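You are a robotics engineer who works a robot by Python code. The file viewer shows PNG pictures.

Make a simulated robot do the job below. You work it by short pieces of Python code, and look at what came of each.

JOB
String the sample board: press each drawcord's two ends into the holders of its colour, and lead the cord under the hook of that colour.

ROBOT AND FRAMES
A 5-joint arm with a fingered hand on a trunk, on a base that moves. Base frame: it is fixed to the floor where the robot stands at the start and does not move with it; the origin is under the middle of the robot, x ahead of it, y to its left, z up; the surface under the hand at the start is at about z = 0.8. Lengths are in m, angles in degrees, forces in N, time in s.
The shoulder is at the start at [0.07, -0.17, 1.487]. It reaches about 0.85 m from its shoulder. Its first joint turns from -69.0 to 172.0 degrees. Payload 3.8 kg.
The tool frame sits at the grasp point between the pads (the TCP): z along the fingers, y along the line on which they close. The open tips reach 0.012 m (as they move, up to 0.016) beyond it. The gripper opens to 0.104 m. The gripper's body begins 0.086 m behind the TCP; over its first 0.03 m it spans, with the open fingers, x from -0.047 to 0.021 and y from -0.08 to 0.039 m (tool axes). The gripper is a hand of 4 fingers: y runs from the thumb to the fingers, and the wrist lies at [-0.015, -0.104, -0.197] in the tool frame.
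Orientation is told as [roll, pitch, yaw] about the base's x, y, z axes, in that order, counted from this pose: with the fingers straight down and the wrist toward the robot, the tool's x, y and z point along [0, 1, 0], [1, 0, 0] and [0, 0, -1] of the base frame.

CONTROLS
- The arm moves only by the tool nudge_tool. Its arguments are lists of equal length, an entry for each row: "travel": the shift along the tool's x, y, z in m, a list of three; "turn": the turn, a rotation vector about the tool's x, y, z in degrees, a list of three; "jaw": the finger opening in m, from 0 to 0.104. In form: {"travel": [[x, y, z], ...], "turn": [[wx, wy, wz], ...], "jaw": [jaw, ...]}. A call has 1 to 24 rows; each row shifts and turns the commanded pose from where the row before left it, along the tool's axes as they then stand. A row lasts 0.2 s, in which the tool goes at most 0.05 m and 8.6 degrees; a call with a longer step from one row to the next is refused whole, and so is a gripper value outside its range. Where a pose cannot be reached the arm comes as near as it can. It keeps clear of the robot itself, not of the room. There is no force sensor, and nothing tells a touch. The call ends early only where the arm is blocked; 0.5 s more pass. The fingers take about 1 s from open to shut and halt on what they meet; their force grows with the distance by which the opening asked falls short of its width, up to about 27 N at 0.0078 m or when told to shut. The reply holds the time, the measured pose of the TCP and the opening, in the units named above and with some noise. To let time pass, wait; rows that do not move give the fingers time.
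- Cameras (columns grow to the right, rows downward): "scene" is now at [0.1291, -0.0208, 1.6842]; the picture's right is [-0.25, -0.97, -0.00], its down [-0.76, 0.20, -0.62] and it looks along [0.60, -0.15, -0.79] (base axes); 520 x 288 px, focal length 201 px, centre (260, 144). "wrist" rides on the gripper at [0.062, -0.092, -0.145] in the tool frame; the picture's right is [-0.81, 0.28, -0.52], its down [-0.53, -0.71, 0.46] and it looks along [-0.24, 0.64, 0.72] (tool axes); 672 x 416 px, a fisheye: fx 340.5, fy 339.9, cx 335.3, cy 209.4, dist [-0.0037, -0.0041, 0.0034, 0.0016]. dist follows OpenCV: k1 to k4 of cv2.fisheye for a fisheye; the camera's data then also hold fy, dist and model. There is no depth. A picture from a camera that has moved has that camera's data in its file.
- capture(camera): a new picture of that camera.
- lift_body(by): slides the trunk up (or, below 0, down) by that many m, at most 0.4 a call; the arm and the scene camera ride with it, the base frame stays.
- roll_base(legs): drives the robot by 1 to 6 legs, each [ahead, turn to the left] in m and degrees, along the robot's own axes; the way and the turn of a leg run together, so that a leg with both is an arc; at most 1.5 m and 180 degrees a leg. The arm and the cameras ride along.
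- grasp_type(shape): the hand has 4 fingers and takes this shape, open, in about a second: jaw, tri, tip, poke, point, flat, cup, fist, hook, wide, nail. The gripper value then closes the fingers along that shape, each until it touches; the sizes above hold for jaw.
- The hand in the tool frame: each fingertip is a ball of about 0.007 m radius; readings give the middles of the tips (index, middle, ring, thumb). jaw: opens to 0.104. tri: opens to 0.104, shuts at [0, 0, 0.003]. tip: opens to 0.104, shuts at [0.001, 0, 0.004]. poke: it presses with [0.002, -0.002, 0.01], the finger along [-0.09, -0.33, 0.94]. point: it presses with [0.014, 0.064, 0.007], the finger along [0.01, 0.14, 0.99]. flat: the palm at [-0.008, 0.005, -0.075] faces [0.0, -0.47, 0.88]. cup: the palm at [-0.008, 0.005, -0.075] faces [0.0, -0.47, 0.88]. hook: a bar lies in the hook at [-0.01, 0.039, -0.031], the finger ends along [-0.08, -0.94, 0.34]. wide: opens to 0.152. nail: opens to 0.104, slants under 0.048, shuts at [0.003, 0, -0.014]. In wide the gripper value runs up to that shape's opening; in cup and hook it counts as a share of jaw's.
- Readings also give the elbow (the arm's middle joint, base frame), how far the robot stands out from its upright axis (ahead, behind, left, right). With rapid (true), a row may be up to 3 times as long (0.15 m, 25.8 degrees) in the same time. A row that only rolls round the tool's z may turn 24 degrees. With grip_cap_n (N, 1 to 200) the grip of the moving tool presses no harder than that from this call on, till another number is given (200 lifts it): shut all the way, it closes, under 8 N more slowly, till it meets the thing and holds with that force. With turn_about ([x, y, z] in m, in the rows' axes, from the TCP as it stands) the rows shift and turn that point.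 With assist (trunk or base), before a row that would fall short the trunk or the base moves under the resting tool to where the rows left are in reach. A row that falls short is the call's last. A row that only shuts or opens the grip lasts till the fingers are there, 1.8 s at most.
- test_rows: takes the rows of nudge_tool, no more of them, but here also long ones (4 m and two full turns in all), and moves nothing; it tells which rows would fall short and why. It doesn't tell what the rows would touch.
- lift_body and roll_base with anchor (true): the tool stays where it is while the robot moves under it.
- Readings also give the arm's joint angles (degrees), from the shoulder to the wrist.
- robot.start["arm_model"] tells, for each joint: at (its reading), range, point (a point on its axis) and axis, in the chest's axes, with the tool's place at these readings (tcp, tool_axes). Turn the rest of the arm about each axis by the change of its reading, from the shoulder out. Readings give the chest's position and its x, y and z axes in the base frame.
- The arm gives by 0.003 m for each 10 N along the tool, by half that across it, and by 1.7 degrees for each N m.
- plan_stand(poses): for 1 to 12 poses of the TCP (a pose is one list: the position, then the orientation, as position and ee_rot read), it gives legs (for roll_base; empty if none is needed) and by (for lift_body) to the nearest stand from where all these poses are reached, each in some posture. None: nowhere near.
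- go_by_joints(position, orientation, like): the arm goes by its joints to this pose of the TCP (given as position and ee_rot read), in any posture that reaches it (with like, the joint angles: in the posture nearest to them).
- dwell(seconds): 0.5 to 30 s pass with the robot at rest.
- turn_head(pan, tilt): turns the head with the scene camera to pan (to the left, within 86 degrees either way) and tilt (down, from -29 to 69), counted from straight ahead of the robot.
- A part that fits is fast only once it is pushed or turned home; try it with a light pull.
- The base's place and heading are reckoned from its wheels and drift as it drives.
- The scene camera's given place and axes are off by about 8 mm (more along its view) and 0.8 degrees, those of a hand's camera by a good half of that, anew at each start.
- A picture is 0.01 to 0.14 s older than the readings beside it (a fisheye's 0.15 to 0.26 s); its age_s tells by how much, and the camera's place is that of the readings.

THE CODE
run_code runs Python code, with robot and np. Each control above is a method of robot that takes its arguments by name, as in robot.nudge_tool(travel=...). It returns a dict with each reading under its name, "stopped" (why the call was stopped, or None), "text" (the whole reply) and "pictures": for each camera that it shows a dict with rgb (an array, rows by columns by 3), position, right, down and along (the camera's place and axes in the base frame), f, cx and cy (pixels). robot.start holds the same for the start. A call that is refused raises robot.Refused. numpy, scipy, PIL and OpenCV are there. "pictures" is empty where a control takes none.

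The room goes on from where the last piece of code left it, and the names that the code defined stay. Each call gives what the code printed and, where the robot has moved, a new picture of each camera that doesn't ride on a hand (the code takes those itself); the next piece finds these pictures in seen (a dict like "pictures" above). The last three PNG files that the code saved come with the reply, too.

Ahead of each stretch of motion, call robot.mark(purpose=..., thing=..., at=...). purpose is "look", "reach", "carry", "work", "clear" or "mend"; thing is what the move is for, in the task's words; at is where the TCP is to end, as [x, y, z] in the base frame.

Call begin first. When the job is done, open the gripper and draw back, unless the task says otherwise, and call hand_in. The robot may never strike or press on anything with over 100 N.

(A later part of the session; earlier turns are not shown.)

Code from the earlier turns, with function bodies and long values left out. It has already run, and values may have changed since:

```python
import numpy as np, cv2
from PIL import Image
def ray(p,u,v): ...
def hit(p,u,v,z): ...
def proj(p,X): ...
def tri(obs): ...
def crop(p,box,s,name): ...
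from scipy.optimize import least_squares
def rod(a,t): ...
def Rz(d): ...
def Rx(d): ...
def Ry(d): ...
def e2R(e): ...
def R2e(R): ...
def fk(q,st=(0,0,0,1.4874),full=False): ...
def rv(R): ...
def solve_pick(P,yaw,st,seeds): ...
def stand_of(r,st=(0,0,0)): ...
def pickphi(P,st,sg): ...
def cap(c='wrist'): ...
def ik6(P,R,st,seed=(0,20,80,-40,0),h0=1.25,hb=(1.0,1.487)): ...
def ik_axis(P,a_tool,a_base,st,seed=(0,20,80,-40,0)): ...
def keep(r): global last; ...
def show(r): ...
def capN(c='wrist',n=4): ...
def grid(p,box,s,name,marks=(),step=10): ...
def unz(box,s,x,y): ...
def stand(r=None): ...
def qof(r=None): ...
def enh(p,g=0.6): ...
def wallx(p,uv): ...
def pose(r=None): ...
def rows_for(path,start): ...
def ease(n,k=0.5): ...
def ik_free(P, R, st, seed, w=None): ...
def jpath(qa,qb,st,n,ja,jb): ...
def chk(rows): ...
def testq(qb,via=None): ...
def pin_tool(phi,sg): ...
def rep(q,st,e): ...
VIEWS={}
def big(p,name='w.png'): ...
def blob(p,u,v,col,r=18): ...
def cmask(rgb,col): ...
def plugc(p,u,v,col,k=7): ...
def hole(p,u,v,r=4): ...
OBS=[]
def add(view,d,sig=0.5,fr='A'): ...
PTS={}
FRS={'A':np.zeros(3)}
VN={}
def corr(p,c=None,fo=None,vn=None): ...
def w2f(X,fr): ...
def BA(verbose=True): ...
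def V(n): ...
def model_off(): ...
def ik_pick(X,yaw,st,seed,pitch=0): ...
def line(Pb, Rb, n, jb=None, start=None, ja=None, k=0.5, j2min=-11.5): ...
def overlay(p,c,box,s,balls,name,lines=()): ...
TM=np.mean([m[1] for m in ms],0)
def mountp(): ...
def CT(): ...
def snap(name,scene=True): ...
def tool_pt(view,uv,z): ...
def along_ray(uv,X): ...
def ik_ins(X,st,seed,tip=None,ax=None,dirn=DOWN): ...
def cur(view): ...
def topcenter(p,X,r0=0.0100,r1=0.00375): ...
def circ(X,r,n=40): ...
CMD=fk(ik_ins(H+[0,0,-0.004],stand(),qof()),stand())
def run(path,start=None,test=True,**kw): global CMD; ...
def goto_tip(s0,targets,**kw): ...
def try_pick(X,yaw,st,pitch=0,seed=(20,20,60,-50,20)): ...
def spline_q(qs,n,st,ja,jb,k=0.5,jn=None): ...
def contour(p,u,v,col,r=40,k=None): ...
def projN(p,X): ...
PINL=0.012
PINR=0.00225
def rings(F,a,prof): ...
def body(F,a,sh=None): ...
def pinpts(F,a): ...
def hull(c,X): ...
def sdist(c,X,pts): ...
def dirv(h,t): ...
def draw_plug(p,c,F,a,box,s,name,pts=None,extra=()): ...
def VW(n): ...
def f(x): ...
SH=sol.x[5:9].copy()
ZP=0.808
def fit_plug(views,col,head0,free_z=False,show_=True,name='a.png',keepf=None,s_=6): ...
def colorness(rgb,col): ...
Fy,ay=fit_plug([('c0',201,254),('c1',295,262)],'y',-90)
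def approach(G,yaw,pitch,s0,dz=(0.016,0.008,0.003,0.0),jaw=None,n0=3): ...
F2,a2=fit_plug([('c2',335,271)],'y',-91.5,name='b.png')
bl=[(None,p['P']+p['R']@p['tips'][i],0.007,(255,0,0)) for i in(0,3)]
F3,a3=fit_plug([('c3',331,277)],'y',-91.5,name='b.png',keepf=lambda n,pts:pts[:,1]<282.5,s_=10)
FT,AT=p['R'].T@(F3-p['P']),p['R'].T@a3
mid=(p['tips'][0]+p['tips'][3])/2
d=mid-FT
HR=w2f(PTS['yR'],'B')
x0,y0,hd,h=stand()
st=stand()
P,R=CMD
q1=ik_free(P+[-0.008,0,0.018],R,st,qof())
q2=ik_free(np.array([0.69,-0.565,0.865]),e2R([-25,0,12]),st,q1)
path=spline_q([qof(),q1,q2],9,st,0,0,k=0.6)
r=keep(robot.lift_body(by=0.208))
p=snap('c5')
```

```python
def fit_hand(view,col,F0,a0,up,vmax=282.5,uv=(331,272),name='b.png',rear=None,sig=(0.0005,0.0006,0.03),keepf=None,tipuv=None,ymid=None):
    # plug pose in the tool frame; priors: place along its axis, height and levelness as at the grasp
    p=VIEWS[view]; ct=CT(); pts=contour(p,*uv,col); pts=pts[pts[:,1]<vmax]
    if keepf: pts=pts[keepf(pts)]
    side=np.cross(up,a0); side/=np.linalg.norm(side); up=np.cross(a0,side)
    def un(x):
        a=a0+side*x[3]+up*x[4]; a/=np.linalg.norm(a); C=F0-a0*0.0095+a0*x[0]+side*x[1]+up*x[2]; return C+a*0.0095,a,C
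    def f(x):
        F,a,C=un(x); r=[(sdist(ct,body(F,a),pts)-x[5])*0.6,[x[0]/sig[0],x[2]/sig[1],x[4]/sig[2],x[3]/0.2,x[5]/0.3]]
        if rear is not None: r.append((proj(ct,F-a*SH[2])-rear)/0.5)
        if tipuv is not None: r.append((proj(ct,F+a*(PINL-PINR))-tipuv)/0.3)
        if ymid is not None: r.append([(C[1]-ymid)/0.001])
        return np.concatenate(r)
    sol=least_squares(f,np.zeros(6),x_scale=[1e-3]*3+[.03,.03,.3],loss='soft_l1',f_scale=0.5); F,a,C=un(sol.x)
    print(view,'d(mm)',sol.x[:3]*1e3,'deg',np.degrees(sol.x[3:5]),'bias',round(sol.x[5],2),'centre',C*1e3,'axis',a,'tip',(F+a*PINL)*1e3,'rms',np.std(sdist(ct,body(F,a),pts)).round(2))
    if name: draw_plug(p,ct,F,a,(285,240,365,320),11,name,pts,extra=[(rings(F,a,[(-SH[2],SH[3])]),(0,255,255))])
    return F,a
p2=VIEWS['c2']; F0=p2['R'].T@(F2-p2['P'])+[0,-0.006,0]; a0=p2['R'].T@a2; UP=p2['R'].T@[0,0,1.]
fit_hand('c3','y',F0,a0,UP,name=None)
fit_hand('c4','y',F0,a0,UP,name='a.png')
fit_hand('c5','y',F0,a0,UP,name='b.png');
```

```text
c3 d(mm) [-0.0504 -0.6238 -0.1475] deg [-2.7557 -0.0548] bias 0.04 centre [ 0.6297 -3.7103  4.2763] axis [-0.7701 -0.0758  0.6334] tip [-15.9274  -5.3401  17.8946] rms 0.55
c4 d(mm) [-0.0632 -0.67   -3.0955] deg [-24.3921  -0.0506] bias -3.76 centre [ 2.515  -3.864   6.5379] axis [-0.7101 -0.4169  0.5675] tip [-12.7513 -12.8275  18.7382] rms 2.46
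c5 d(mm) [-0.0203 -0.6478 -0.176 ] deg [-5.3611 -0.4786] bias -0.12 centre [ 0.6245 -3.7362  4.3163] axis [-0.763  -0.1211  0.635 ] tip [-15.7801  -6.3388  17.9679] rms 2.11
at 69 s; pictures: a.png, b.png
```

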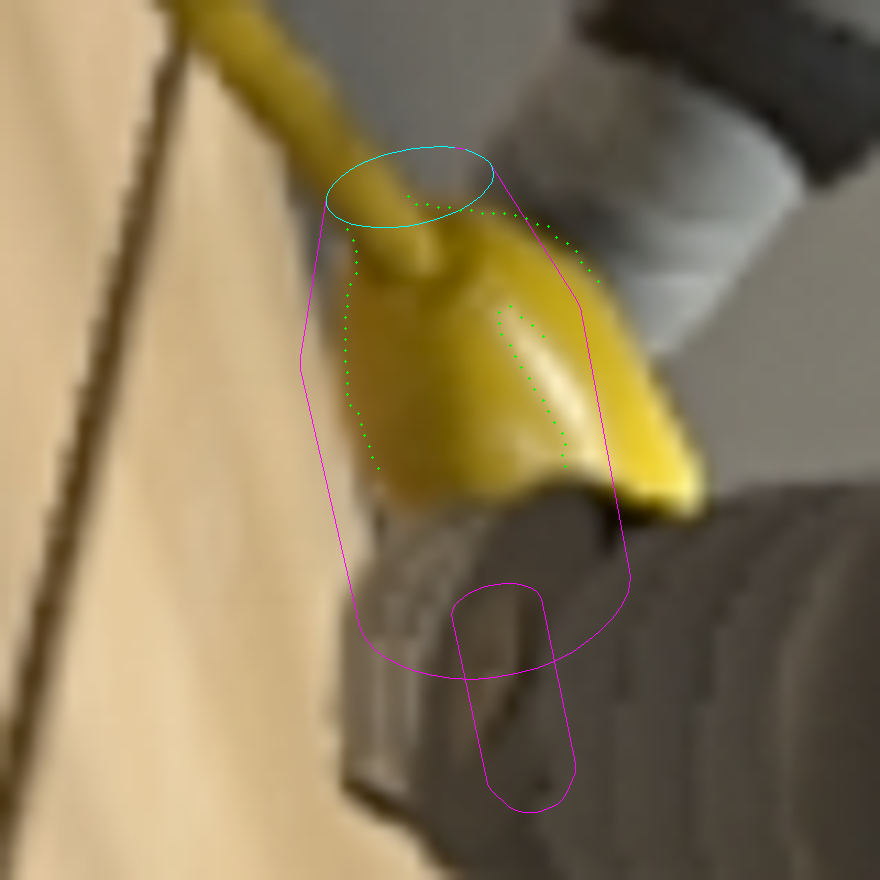

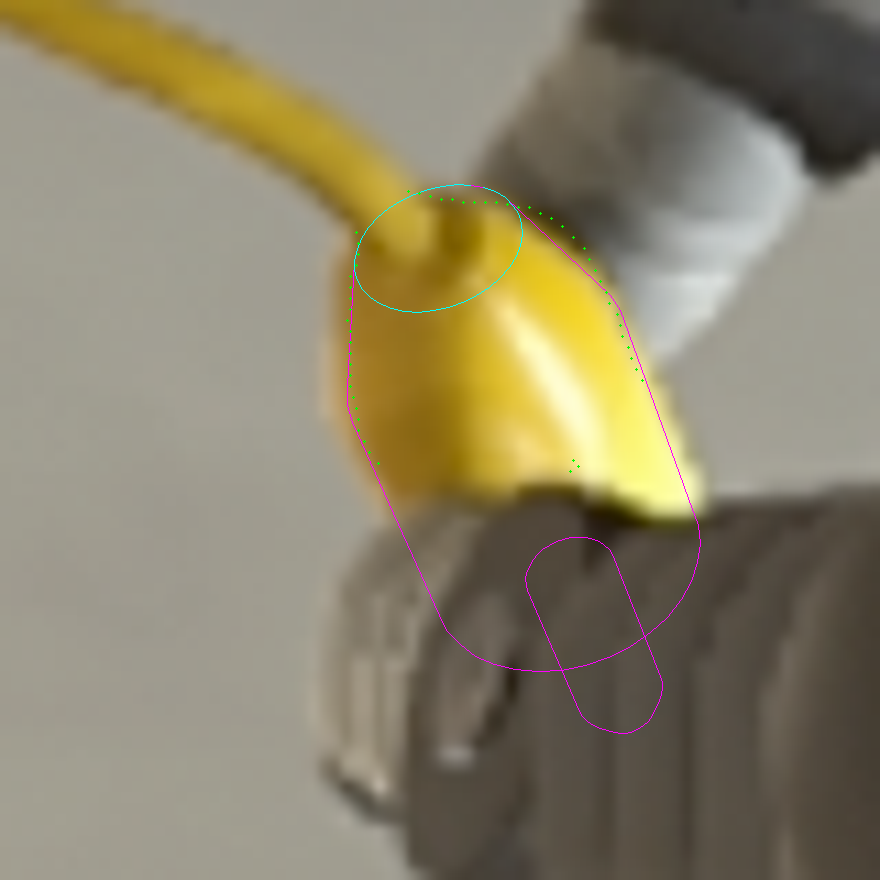

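```python
def edge_pts(p,c,X,rng=3.0,step=1.2,minc=22,keepf=None):
    Hh=hull(c,X); Hh=np.vstack([Hh,Hh[:1]]); d=np.r_[0,np.cumsum(np.linalg.norm(np.diff(Hh,axis=0),axis=1))]
    s_=np.arange(0,d[-1],step); I=lambda t:np.c_[np.interp(t%d[-1],d,Hh[:,0]),np.interp(t%d[-1],d,Hh[:,1])]
    Pt=I(s_); T=I(s_+1)-I(s_-1); T/=np.linalg.norm(T,axis=1)[:,None]; N=np.c_[T[:,1],-T[:,0]]; N*=np.sign(((Pt-Pt.mean(0))*N).sum(1))[:,None]
    im=p['rgb'].astype(np.float32); ts=np.arange(-rng-1,rng+1.01,0.125); out=[]
    for x,n in zip(Pt,N):
        if keepf and not keepf(x): continue
        S=x+np.outer(ts,n); col=cv2.remap(im,S[:,0].astype(np.float32)[None],S[:,1].astype(np.float32)[None],cv2.INTER_CUBIC)[0]
        Y=col@[.299,.587,.114]; f3=np.c_[0.8*Y,col[:,2]-Y,col[:,0]-Y]
        g=np.linalg.norm(f3[12:]-f3[:-12],axis=1); tg=ts[6:-6]; g2=g*np.exp(-0.5*(tg/(rng*1.2))**2); i=g2.argmax()
        if g[i]<minc or i in(0,len(g)-1): continue
        lo=max(i-8,0); w_=np.clip(g[lo:i+9]-0.6*g[i],0,None); out.append(x+n*(w_@tg[lo:i+9])/w_.sum())
    return np.array(out)
def fit_hand(view,F0,a0,up,keepf=lambda x:x[1]<281.5,name='b.png',rear=None,sig=(0.0005,0.0006,0.03),tipuv=None,ymid=None,x0=None,box=(285,240,365,320)):
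    p=VIEWS[view]; ct=CT(); side=np.cross(up,a0); side/=np.linalg.norm(side); up=np.cross(a0,side)
    def un(x):
        a=a0+side*x[3]+up*x[4]; a/=np.linalg.norm(a); C=F0-a0*0.0095+a0*x[0]+side*x[1]+up*x[2]; return C+a*0.0095,a,C
    x=np.zeros(6) if x0 is None else x0
    for rng in (3.5,2.5,2,2):
        F,a,C=un(x); pts=edge_pts(p,ct,body(F,a),rng,keepf=keepf)
        def f(x):
            F,a,C=un(x); r=[(sdist(ct,body(F,a),pts)-x[5])*1.2,[x[0]/sig[0],x[2]/sig[1],x[4]/sig[2],x[3]/0.2,x[5]/0.25]]
            if rear is not None: r.append((proj(ct,F-a*SH[2])-rear)/0.5)
            if tipuv is not None: r.append((proj(ct,F+a*(PINL-PINR))-tipuv)/0.3)
            if ymid is not None: r.append([(C[1]-ymid)/0.001])
            return np.concatenate(r)
        x=least_squares(f,x,x_scale=[1e-3]*3+[.03,.03,.3],loss='soft_l1',f_scale=0.7).x
    F,a,C=un(x)
    print(view,'d(mm)',(x[:3]*1e3).round(1),'deg',np.degrees(x[3:5]).round(1),'bias',round(x[5],2),'centre',(C*1e3).round(1),'axis',a,'tip',((F+a*PINL)*1e3).round(1),'rms',np.std(sdist(ct,body(F,a),pts)).round(2))
    if name: draw_plug(p,ct,F,a,box,11,name,pts,extra=[(rings(F,a,[(-SH[2],SH[3])]),(0,255,255))])
    return F,a
def fit_plug2(views,F0,a0,name='a.png',keepf=None,free=False,shape=False,s_=6):
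    x=np.r_[F0,np.arctan2(a0[1],a0[0]),0,SH]
    for rng in (4,3,2,2):
        obs=[(n,edge_pts(VIEWS[n],V(n),body(x[:3],dirv(*x[3:5]),x[5:9]),rng,keepf=keepf)) for n in views]
        def f(x): return np.concatenate([sdist(V(n),body(x[:3],dirv(*x[3:5]),x[5:9]),pts)*0.8 for n,pts in obs]+[[(x[2]-(F0[2] if free else ZP))/(0.005 if free else 0.0004),x[4]/(0.2 if free else 0.01)],(x[5:9]-SH)/(0.002 if shape else 1e-6)])
        x=least_squares(f,x,x_scale=[1e-3]*3+[.03,.03]+[1e-3]*4,loss='soft_l1',f_scale=0.5).x
    F,a=x[:3],dirv(*x[3:5]); print('front',F,'heading,tilt',np.degrees(x[3:5]),'shape',x[5:9]*1e3,'rms',[np.std(sdist(V(n),body(F,a,x[5:9]),pts)).round(2) for n,pts in obs])
    if name:
        ims=[]
        for n,pts in obs:
            u,v=pts.mean(0).astype(int); ims.append(np.array(draw_plug(VIEWS[n],V(n),F,a,(u-40,v-40,u+40,v+40),s_,None,pts)))
        Image.fromarray(np.hstack(ims)).save(name)
    return (F,a,x[5:9]) if shape else (F,a)
_,_,sh1=fit_plug2(['c0','c1'],w2f([0.751,-0.5002,0.8081],'B'),dirv(np.radians(-93.7),0),name=None,shape=True,free=True)
_,_,sh2=fit_plug2(['a3','a6','a8','a9'],np.array([0.8615,-0.0255,0.808]),dirv(np.radians(85.5),0),name='s.png',shape=True,free=True,s_=5,keepf=lambda x:x[1]<293 and x[0]<362)
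_,_,sh3=fit_plug2(['c0','c1','c2'],Fy,ay,name=None,shape=True,free=True)
SH=(sh1+sh2+sh3)/3; print(SH)
F2,a2=fit_plug2(['c0','c1','c2'],Fy,ay,name=None); F2,a2=fit_plug2(['c2'],F2,a2,name=None)
F0=p2['R'].T@(F2-p2['P'])+[0,-0.006,0]; a0=p2['R'].T@a2
fit_hand('c3',F0,a0,UP,name=None); fit_hand('c4',F0,a0,UP,name='a.png'); fit_hand('c5',F0,a0,UP,name='b.png');
```

```text
front [ 0.7499 -0.5017  0.8081] heading,tilt [-95.9719   0.1447] shape [ 6.8273 15.0482 23.3136  3.8807] rms [np.float64(0.14), np.float64(0.18)]
front [ 0.8583 -0.0277  0.8112] heading,tilt [84.0979  0.0903] shape [ 6.5397 15.1725 22.9028  3.5468] rms [np.float64(0.2), np.float64(0.32), np.float64(0.32), np.float64(0.33)]
front [ 0.8145 -0.5607  0.8074] heading,tilt [-87.1486  -6.4647] shape [ 6.4863 14.4697 21.8933  4.6571] rms [np.float64(0.32), np.float64(0.53), np.float64(0.75)]
[0.0066 0.0149 0.0227 0.004 ]
front [ 0.8144 -0.5604  0.8074] heading,tilt [-86.319  -8.071] shape [ 6.6178 14.8968 22.7032  4.0282] rms [np.float64(0.38), np.float64(0.52), np.float64(0.66)]
front [ 0.813  -0.5586  0.8085] heading,tilt [-93.2927   0.0473] shape [ 6.6178 14.8968 22.7032  4.0282] rms [np.float64(0.34)]
c3 d(mm) [ 0.2 -0.3  0.4] deg [ 0.4 -1.1] bias -0.37 centre [ 1.2 -4.9  1.9] axis [-0.7621 -0.0621  0.6445] tip [-15.1  -6.3  15.8] rms 0.48
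c4 d(mm) [-0.2  0.3 -0.4] deg [ 5.3 -0. ] bias 0.46 centre [ 2.  -4.3  2.4] axis [-0.7728  0.0249  0.6342] tip [-14.6  -3.8  16. ] rms 0.48
c5 d(mm) [-0.2  0.5 -0.5] deg [ 2.7 -0.1] bias 0.34 centre [ 2.1 -4.1  2.4] axis [-0.7732 -0.0201  0.6339] tip [-14.6  -4.6  16. ] rms 0.19
at 69 s; pictures: s.png, a.png, b.png
```

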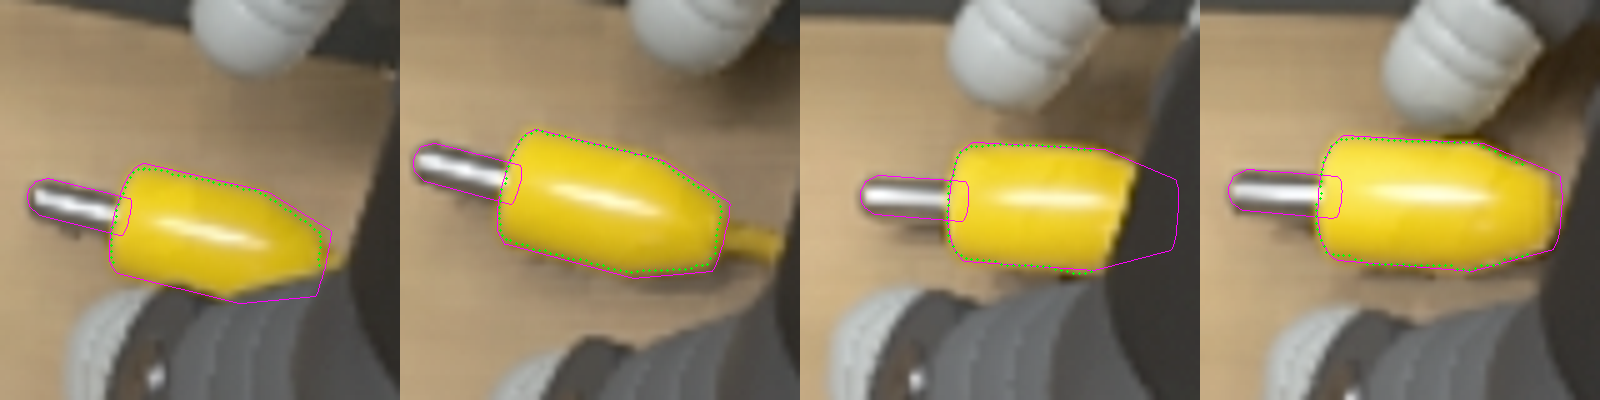

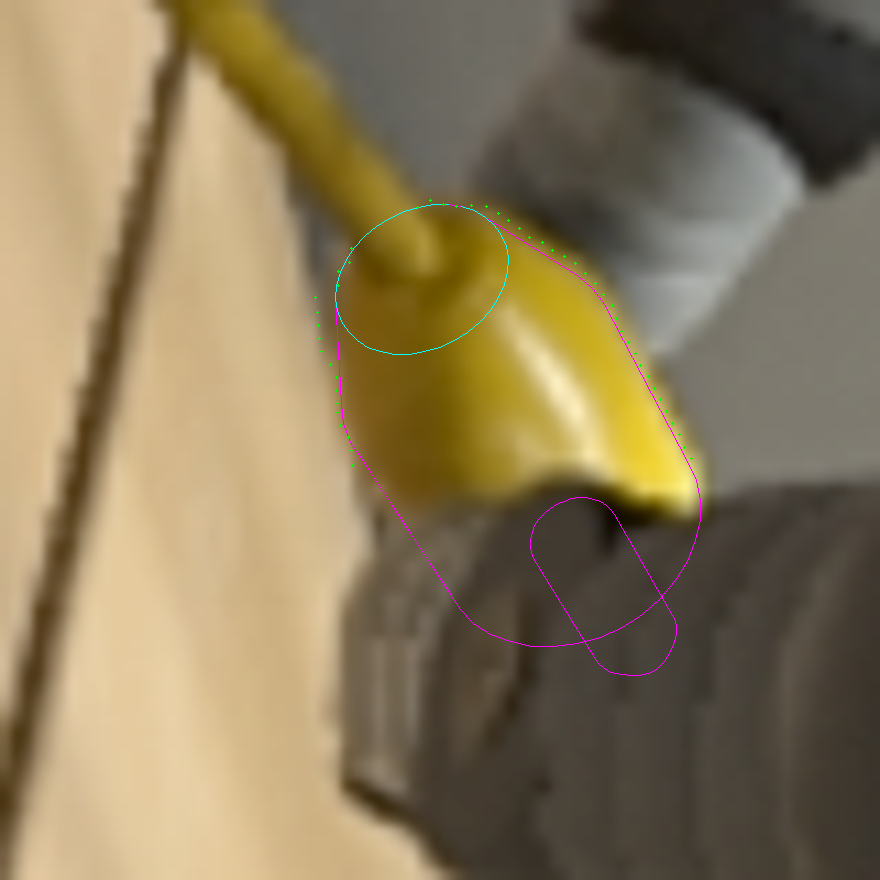

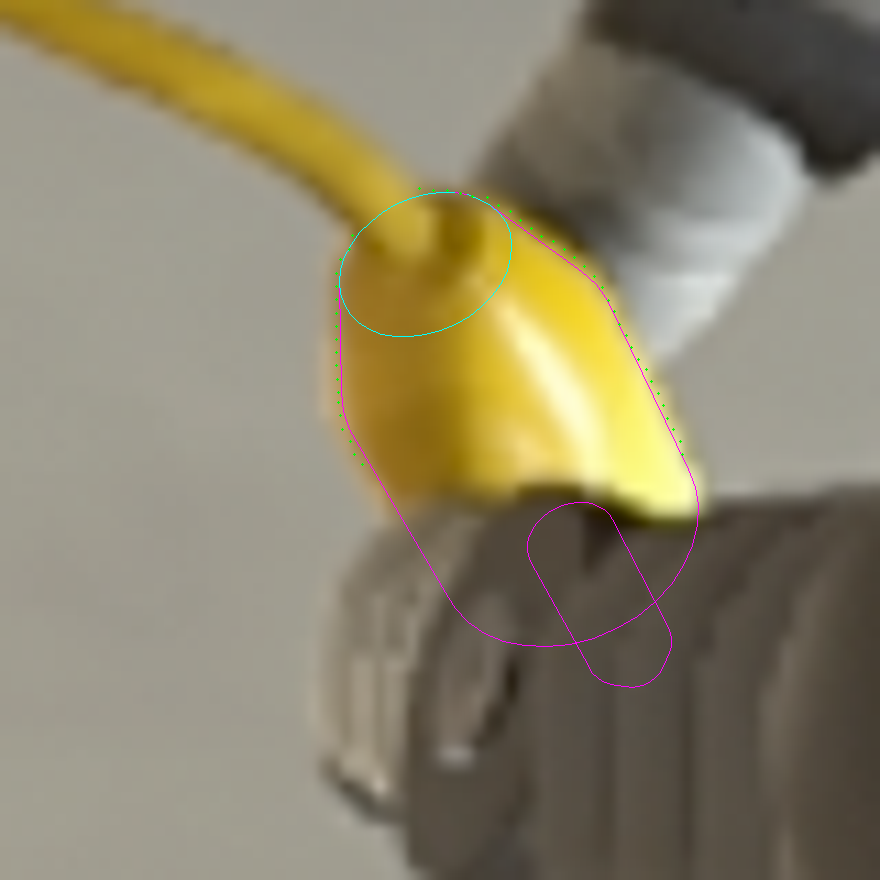

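```python
SH=np.array([0.00675,0.015,0.0232,0.0039])
F0=np.array([-0.0064,-0.0036,0.0096])
FT,AXT=fit_hand('c5',F0,a0,UP,name=None,ymid=-0.003); TIP=FT+AXT*PINL
st=stand()
qI=ik_ins(HR+[0,0,0.075],st,(-43,63,81,37,106)); print(rep(qI,st,0))
path=spline_q([qof(),qI],18,st,0,0,k=0.6)
for a in path[::2]: print(a[0],R2e(a[1]),a[1]@AXT,(a[0]+a[1]@TM)[2])
print(chk(rows_for(path,fk(qof(),st))))
assert min(a[0][2] for a in path)>0.89
r=run(path,start=fk(qof(),st)); print(r['fingertips'])
p=snap('c6'); big(p); big(VIEWS['c6s'],'s.png')
```

```text
c5 d(mm) [-0.2 -0.2 -0.6] deg [ 3.  -0.1] bias 0.22 centre [ 1.5 -3.2  4. ] axis [-0.7729 -0.0148  0.6344] tip [-15.2  -3.5  17.6] rms 0.2
q[-45  65  84  33 111] e[51 -1 19] elbow[ 0.37 -0.69  1.25] wrist z 1.04 
[ 0.6948 -0.5614  1.0613] [-46.9798 -12.3075   4.6731] [ 0.0382 -0.9913  0.126 ] 1.0937676789851047
[ 0.7064 -0.547   1.0319] [-39.3072 -12.3753   6.8783] [ 0.1056 -0.9944 -0.0044] 1.083136882325162
[ 0.7148 -0.5261  0.9956] [-28.4848 -12.336    9.1707] [ 0.182  -0.9652 -0.1878] 1.0714669932580092
[ 0.7144 -0.5012  0.9601] [-15.2842 -11.8902  11.0317] [ 0.243  -0.8826 -0.4025] 1.061968651276927
[ 0.7024 -0.4763  0.932 ] [ -0.7245 -10.7068  12.3989] [ 0.2667 -0.7408 -0.6165] 1.0567112589766585
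[ 0.68   -0.4558  0.9157] [14.0008 -8.6836 13.6015] [ 0.2438 -0.5546 -0.7956] 1.0559952268599124
[ 0.6515 -0.4427  0.9117] [27.6987 -6.104  15.0237] [ 0.1813 -0.3545 -0.9173] 1.0585579172583863
[ 0.6228 -0.4373  0.9165] [39.2961 -3.5272 16.7488] [ 0.1001 -0.1749 -0.9795] 1.0624543331141085
[ 0.5997 -0.4373  0.9247] [47.814  -1.5164 18.4398] [ 0.0265 -0.0427 -0.9987] 1.0659519753507398
(np.float64(0.02202969778832195), np.float64(7.602190439328322))
t 73.5 P [0.5901, -0.4382, 0.9288] e [50.8, -0.6, 19.5] w 0.0084 q [-44.9, 65.0, 83.5, 33.1, 111.1] base [0.0902, -0.3046, 37.2] h 1.3776 stopped None
[[0.0016, 0.009, 0.0045], [-0.0085, -0.002, -0.0569], [-0.0246, -0.0043, -0.0641], [-0.001, -0.0149, 0.0036]]
c6 reading - camera-derived TCP (mm) [-0.645  -1.1636 -0.4837] deg [0.0494 0.0611 0.0799]
at 74 s; pictures: scene, w.png, s.png
```

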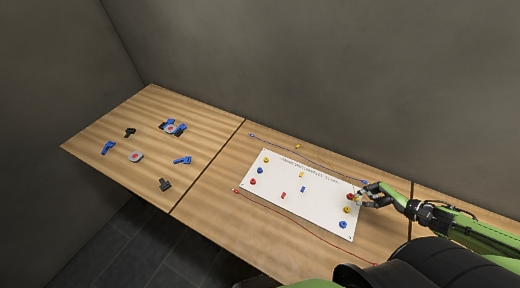

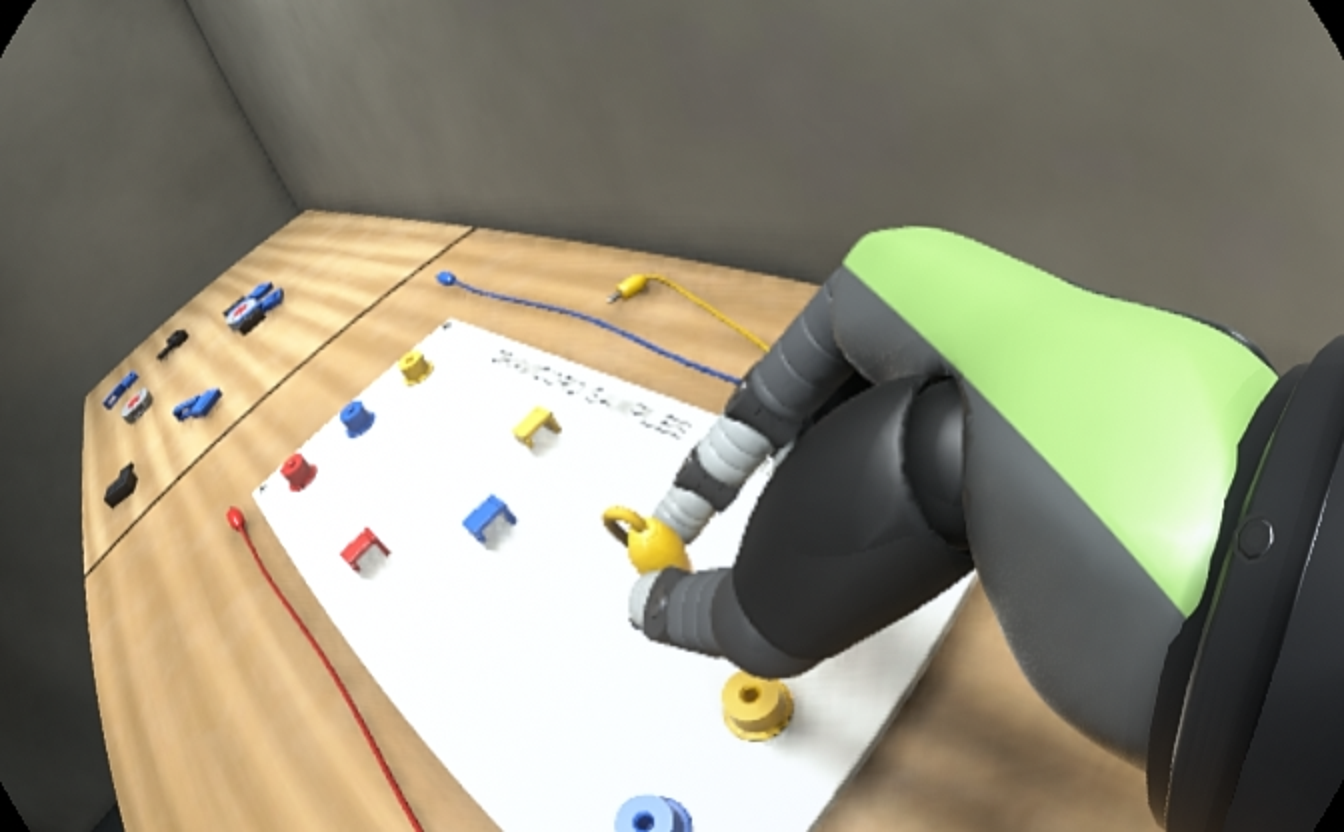

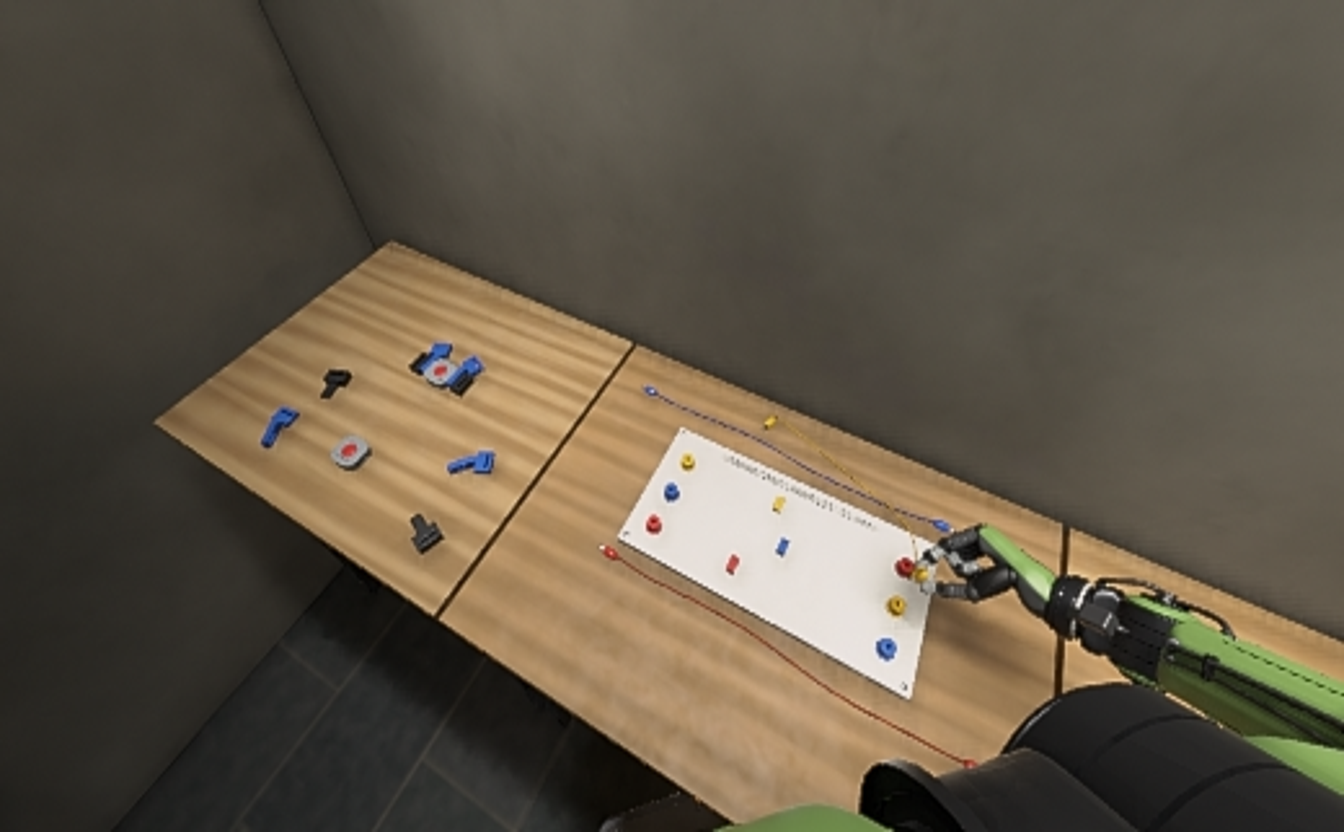

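```python
FT2,AX2=fit_hand('c6',F0,a0,UP,name='b.png',ymid=-0.003)
c=corr(p,None,FRS['B'])
ms=[proj(c,PTS[k]) for k in('yL','bL','rL','yR','bR','hy','hb','hr','c1','c4')]
grid(p,(110,130,420,416),5,'a.png',marks=ms); print(np.round(ms,1))
grid(VIEWS['c6s'],(330,195,400,260),14,'s.png')
```

```text
c6 d(mm) [-0.1 -0.9 -1.1] deg [3.6 0. ] bias 0.19 centre [ 1.8 -3.9  4.4] axis [-0.7741 -0.0049  0.633 ] tip [-14.9  -4.   18. ] rms 0.33
[[204.7 180.2]
 [175.1 205.7]
 [145.5 232.9]
 [372.5 349.2]
 [318.8 412.6]
 [263.  212.6]
 [238.8 258.4]
 [177.3 273.6]
 [225.5 159.2]
 [125.3 248.4]]
at 74 s; pictures: b.png, a.png, s.png
```

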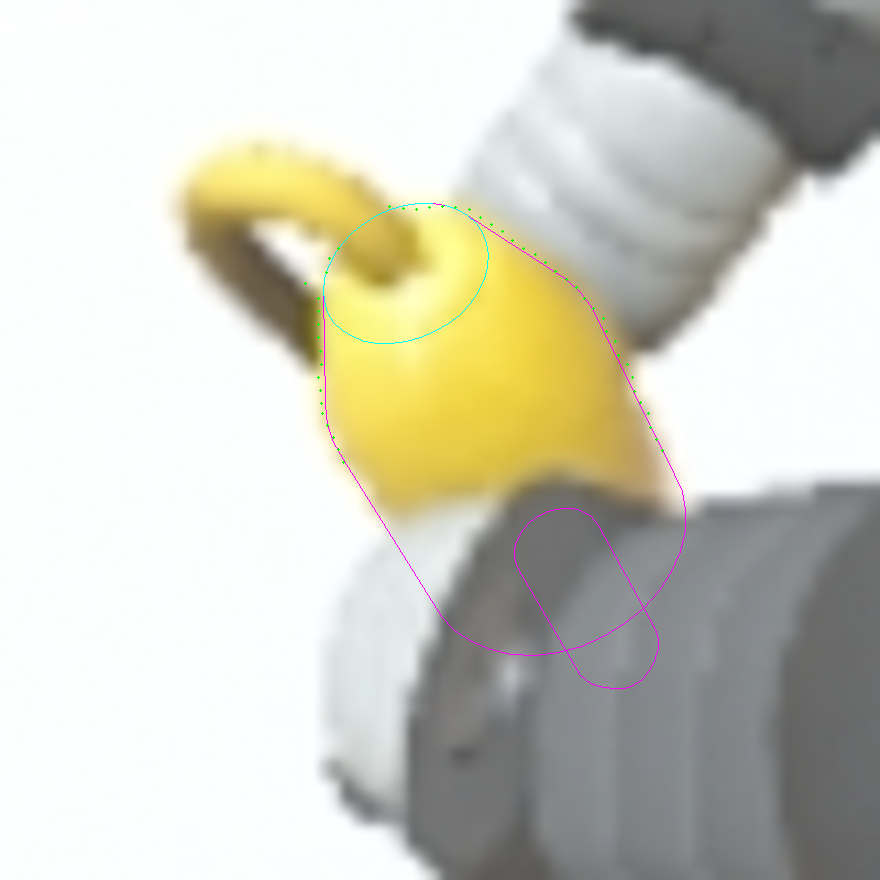

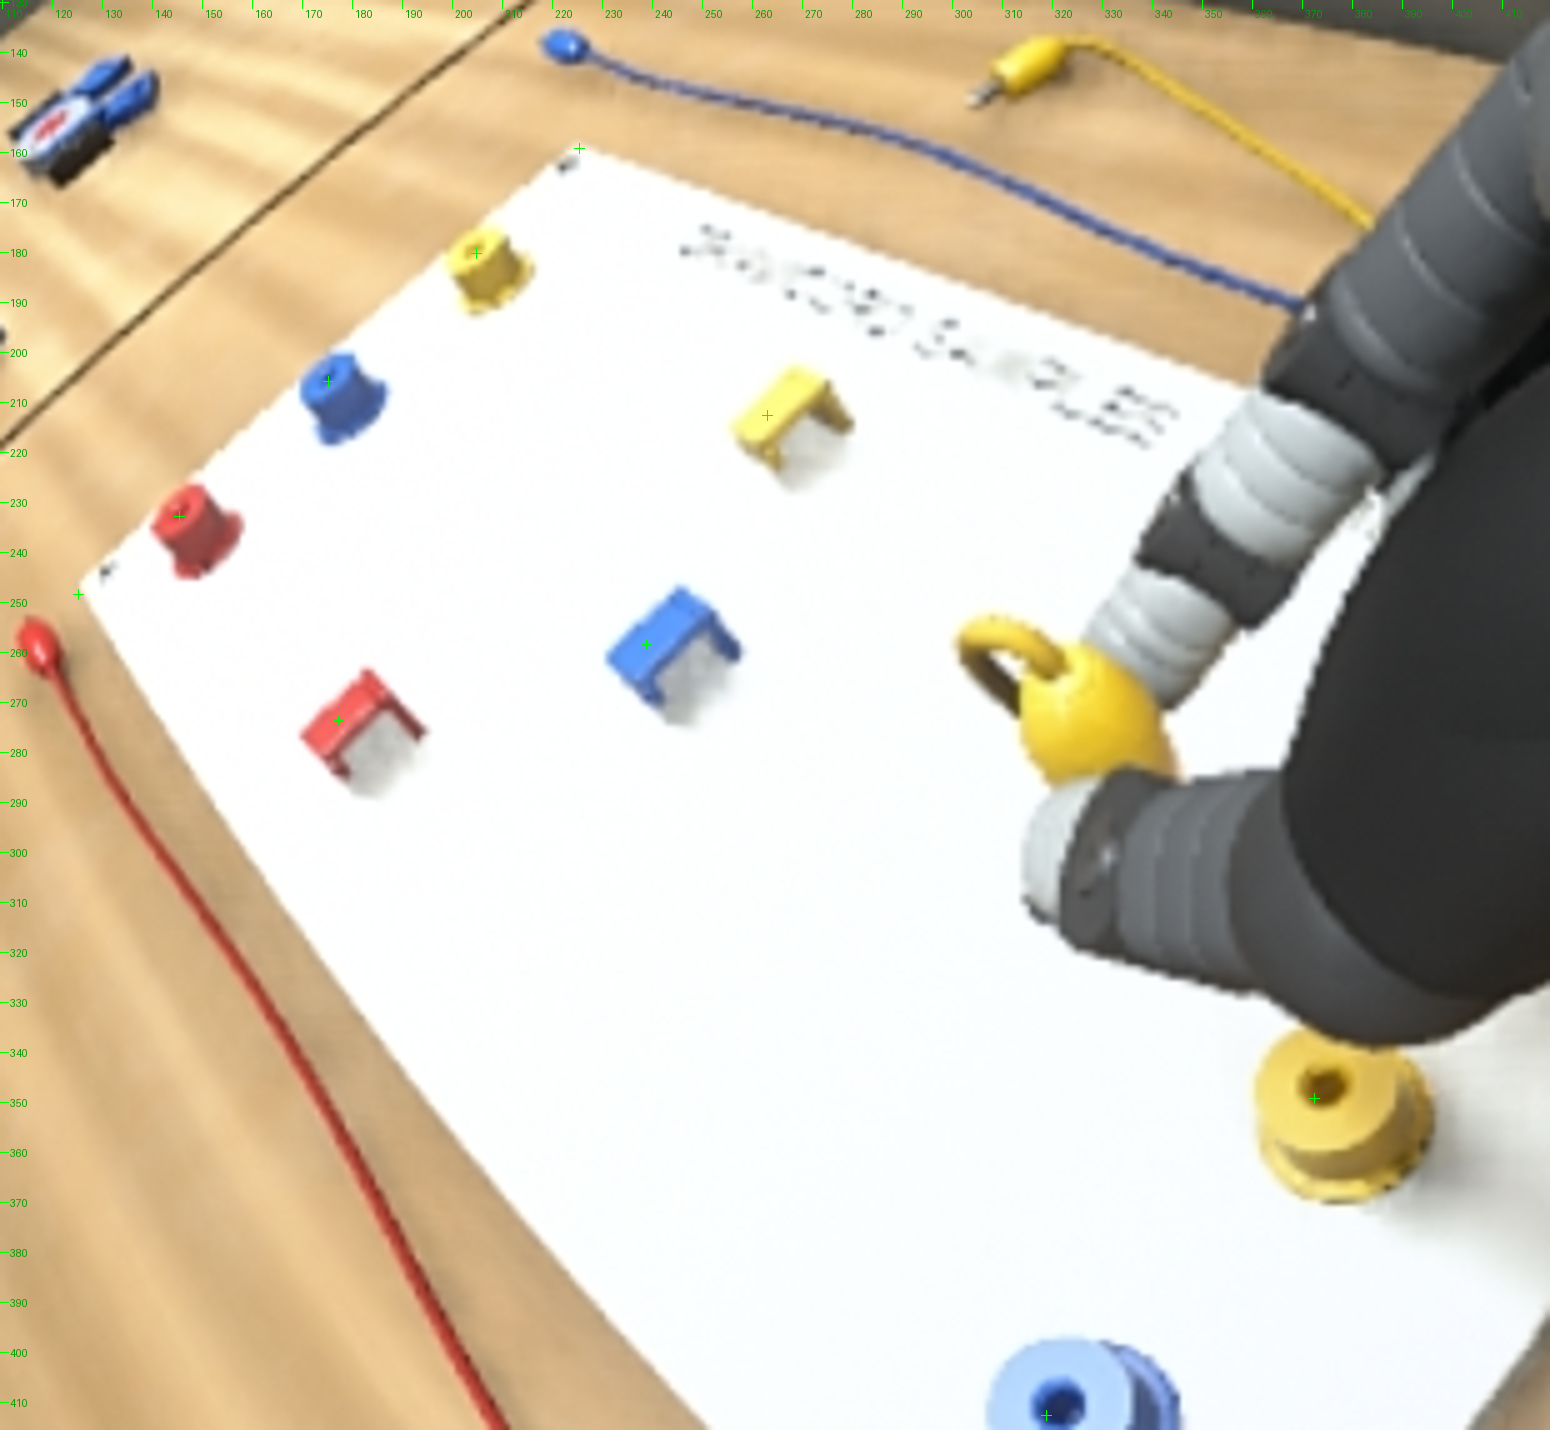

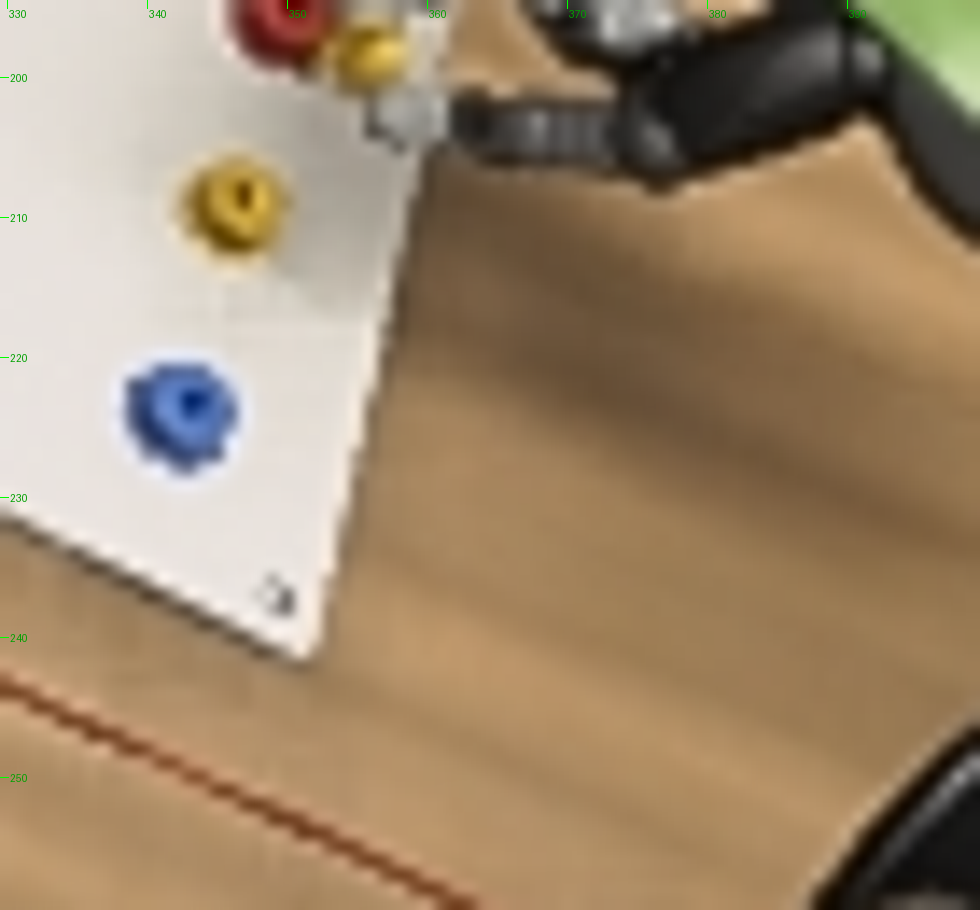

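```python
b=(110,130,420,416)
add('c6',{k:unz(b,5,*v) for k,v in dict(yL=(476,248),bL=(328,377),rL=(181,508),yR=(1324,1086),bR=(1058,1404),hy=(776,402),hb=(654,629),hr=(344,709),c1=(578,145),c4=(78,583),s1=(567,164),s4=(106,572),pbL=(564,46),prL=(39,648)).items()},0.45,'B')
OBS[:]=[o for o in OBS if o[1]!='tyL']
Z=BA(False); print({k:PTS[k] for k in('yR','bR','rR','yL','bL','rL','hy','hb','hr')}); print(np.degrees(VN['c6'][:3]),VN['c6'][3:]*1e3)
FT,AXT=fit_hand('c6',F0,a0,UP,name=None,ymid=-0.003); TIP=FT+AXT*PINL
HR=w2f(PTS['yR'],'B'); s0=cur('c6'); print((s0[0]+s0[1]@TIP-HR)*1e3)
robot.mark(purpose='work',thing='yellow drawcord, right end: press into its holder',at=[0.590,-0.438,0.842])
r=goto_tip(s0,[HR+[0,0,0.075-0.07*s_] for s_ in ease(7,0.9)])
p=snap('c7'); big(p)
```

```text
cost 59.6 n 114 w rot deg [-0.6118  0.176  -0.2799] t mm [-1.6437 -0.9569  7.7539] sd [0.0841 0.0851 0.0937] [0.4044 0.4034 0.649 ]
s [ 0.6823  0.0744 -0.0772] [ -6.7851   2.194  -12.197 ] Z {'zp': np.float64(0.8083), 'zb': np.float64(0.8143), 'zs': np.float64(0.83), 'zh': np.float64(0.831), 'zw': np.float64(0.8156)} [0.0006 0.0006 0.0006 0.0008 0.0006] F {'B': array([-0.0003,  0.0007,  0.0009]), 'A': array([0., 0., 0.])}
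{'yR': array([ 0.5892, -0.4349,  0.83  ]), 'bR': array([ 0.5275, -0.4296,  0.83  ]), 'rR': array([ 0.6512, -0.4399,  0.83  ]), 'yL': array([ 0.6838, -0.0614,  0.83  ]), 'bL': array([ 0.622 , -0.0561,  0.8302]), 'rL': array([ 0.5599, -0.0508,  0.83  ]), 'hy': array([ 0.6683, -0.2301,  0.8309]), 'hb': array([ 0.604 , -0.2547,  0.831 ]), 'hr': array([ 0.5481, -0.1901,  0.8311])}
[-0.0447  0.0401  0.0284] [-0.6518 -0.2054 -0.2208]
c6 d(mm) [-0.1 -0.8 -1. ] deg [ 3.6 -0.3] bias 0.13 centre [ 1.7 -3.8  4.3] axis [-0.7712 -0.006   0.6365] tip [-14.9  -3.9  18. ] rms 0.33
[-4.3288  1.2608 75.9924]
t 75.7 P [0.5954, -0.4415, 0.8579] e [50.5, -0.4, 0.7] w 0.0084 q [-37.6, 48.3, 79.7, 20.8, 106.5] base [0.0902, -0.3046, 37.2] h 1.3772 stopped None
c7 reading - camera-derived TCP (mm) [-0.9077 -0.3977 -0.2988] deg [ 0.0747  0.0007 -0.1269]
at 76 s; pictures: scene, w.png
```

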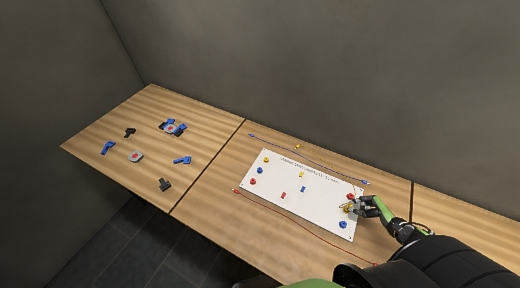

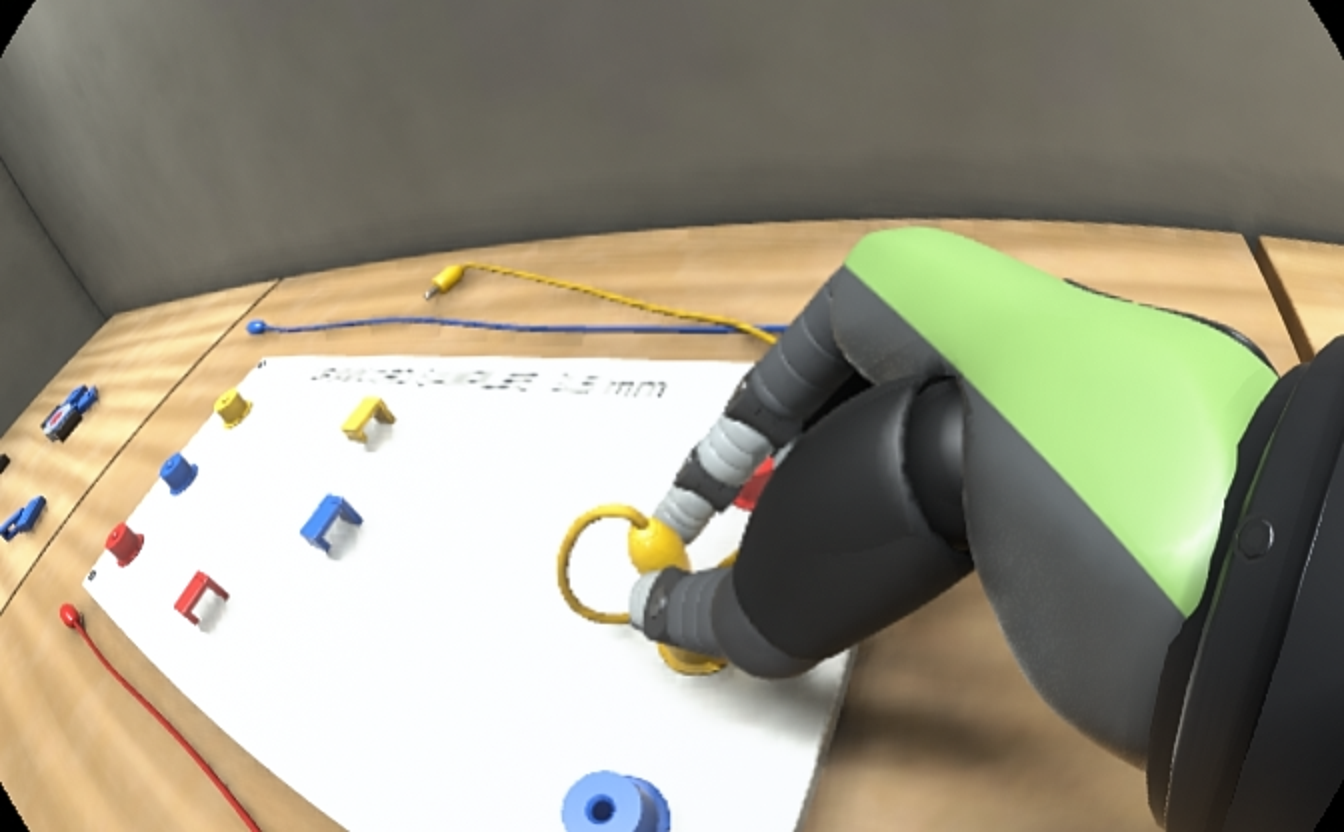

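```python
c=corr(p,None,FRS['B'])
ms=[proj(c,PTS[k]) for k in('yL','bL','rL','yR','bR','hy','hb','hr','c1','c4')]; print(np.round(ms,1))
grid(p,(20,150,200,330),7,'a.png',marks=ms); grid(enh(p,0.8),(265,225,405,416),7,'b.png',marks=ms); grid(VIEWS['c7s'],(320,165,390,235),14,'s.png')
for uv in [(300,308),(313,309.5),(362,282),(368,277)]: print(uv,(hit(c,*uv,0.816)-PTS['yR'])*1e3,(hit(c,*uv,0.832)-PTS['yR'])*1e3)
```

```text
[[112.2 200. ]
 [ 84.5 232.7]
 [ 57.2 268.2]
 [340.4 309.4]
 [296.2 408.2]
 [177.8 208.1]
 [158.  259.6]
 [ 94.  296.5]
 [131.7 178.5]
 [ 40.  292.2]]
(300, 308) [  3.6268  33.9553 -14.0012] [-3.8948 24.2344  1.9988]
(313, 309.5) [  4.0201  24.5207 -14.0012] [-3.5367 15.6461  1.9988]
(362, 282) [ 28.4177  -2.1232 -14.0012] [18.6722 -8.6076  1.9988]
(368, 277) [ 32.6202  -5.1418 -14.0012] [ 22.4977 -11.3554   1.9988]
at 76 s; pictures: a.png, b.png, s.png
```

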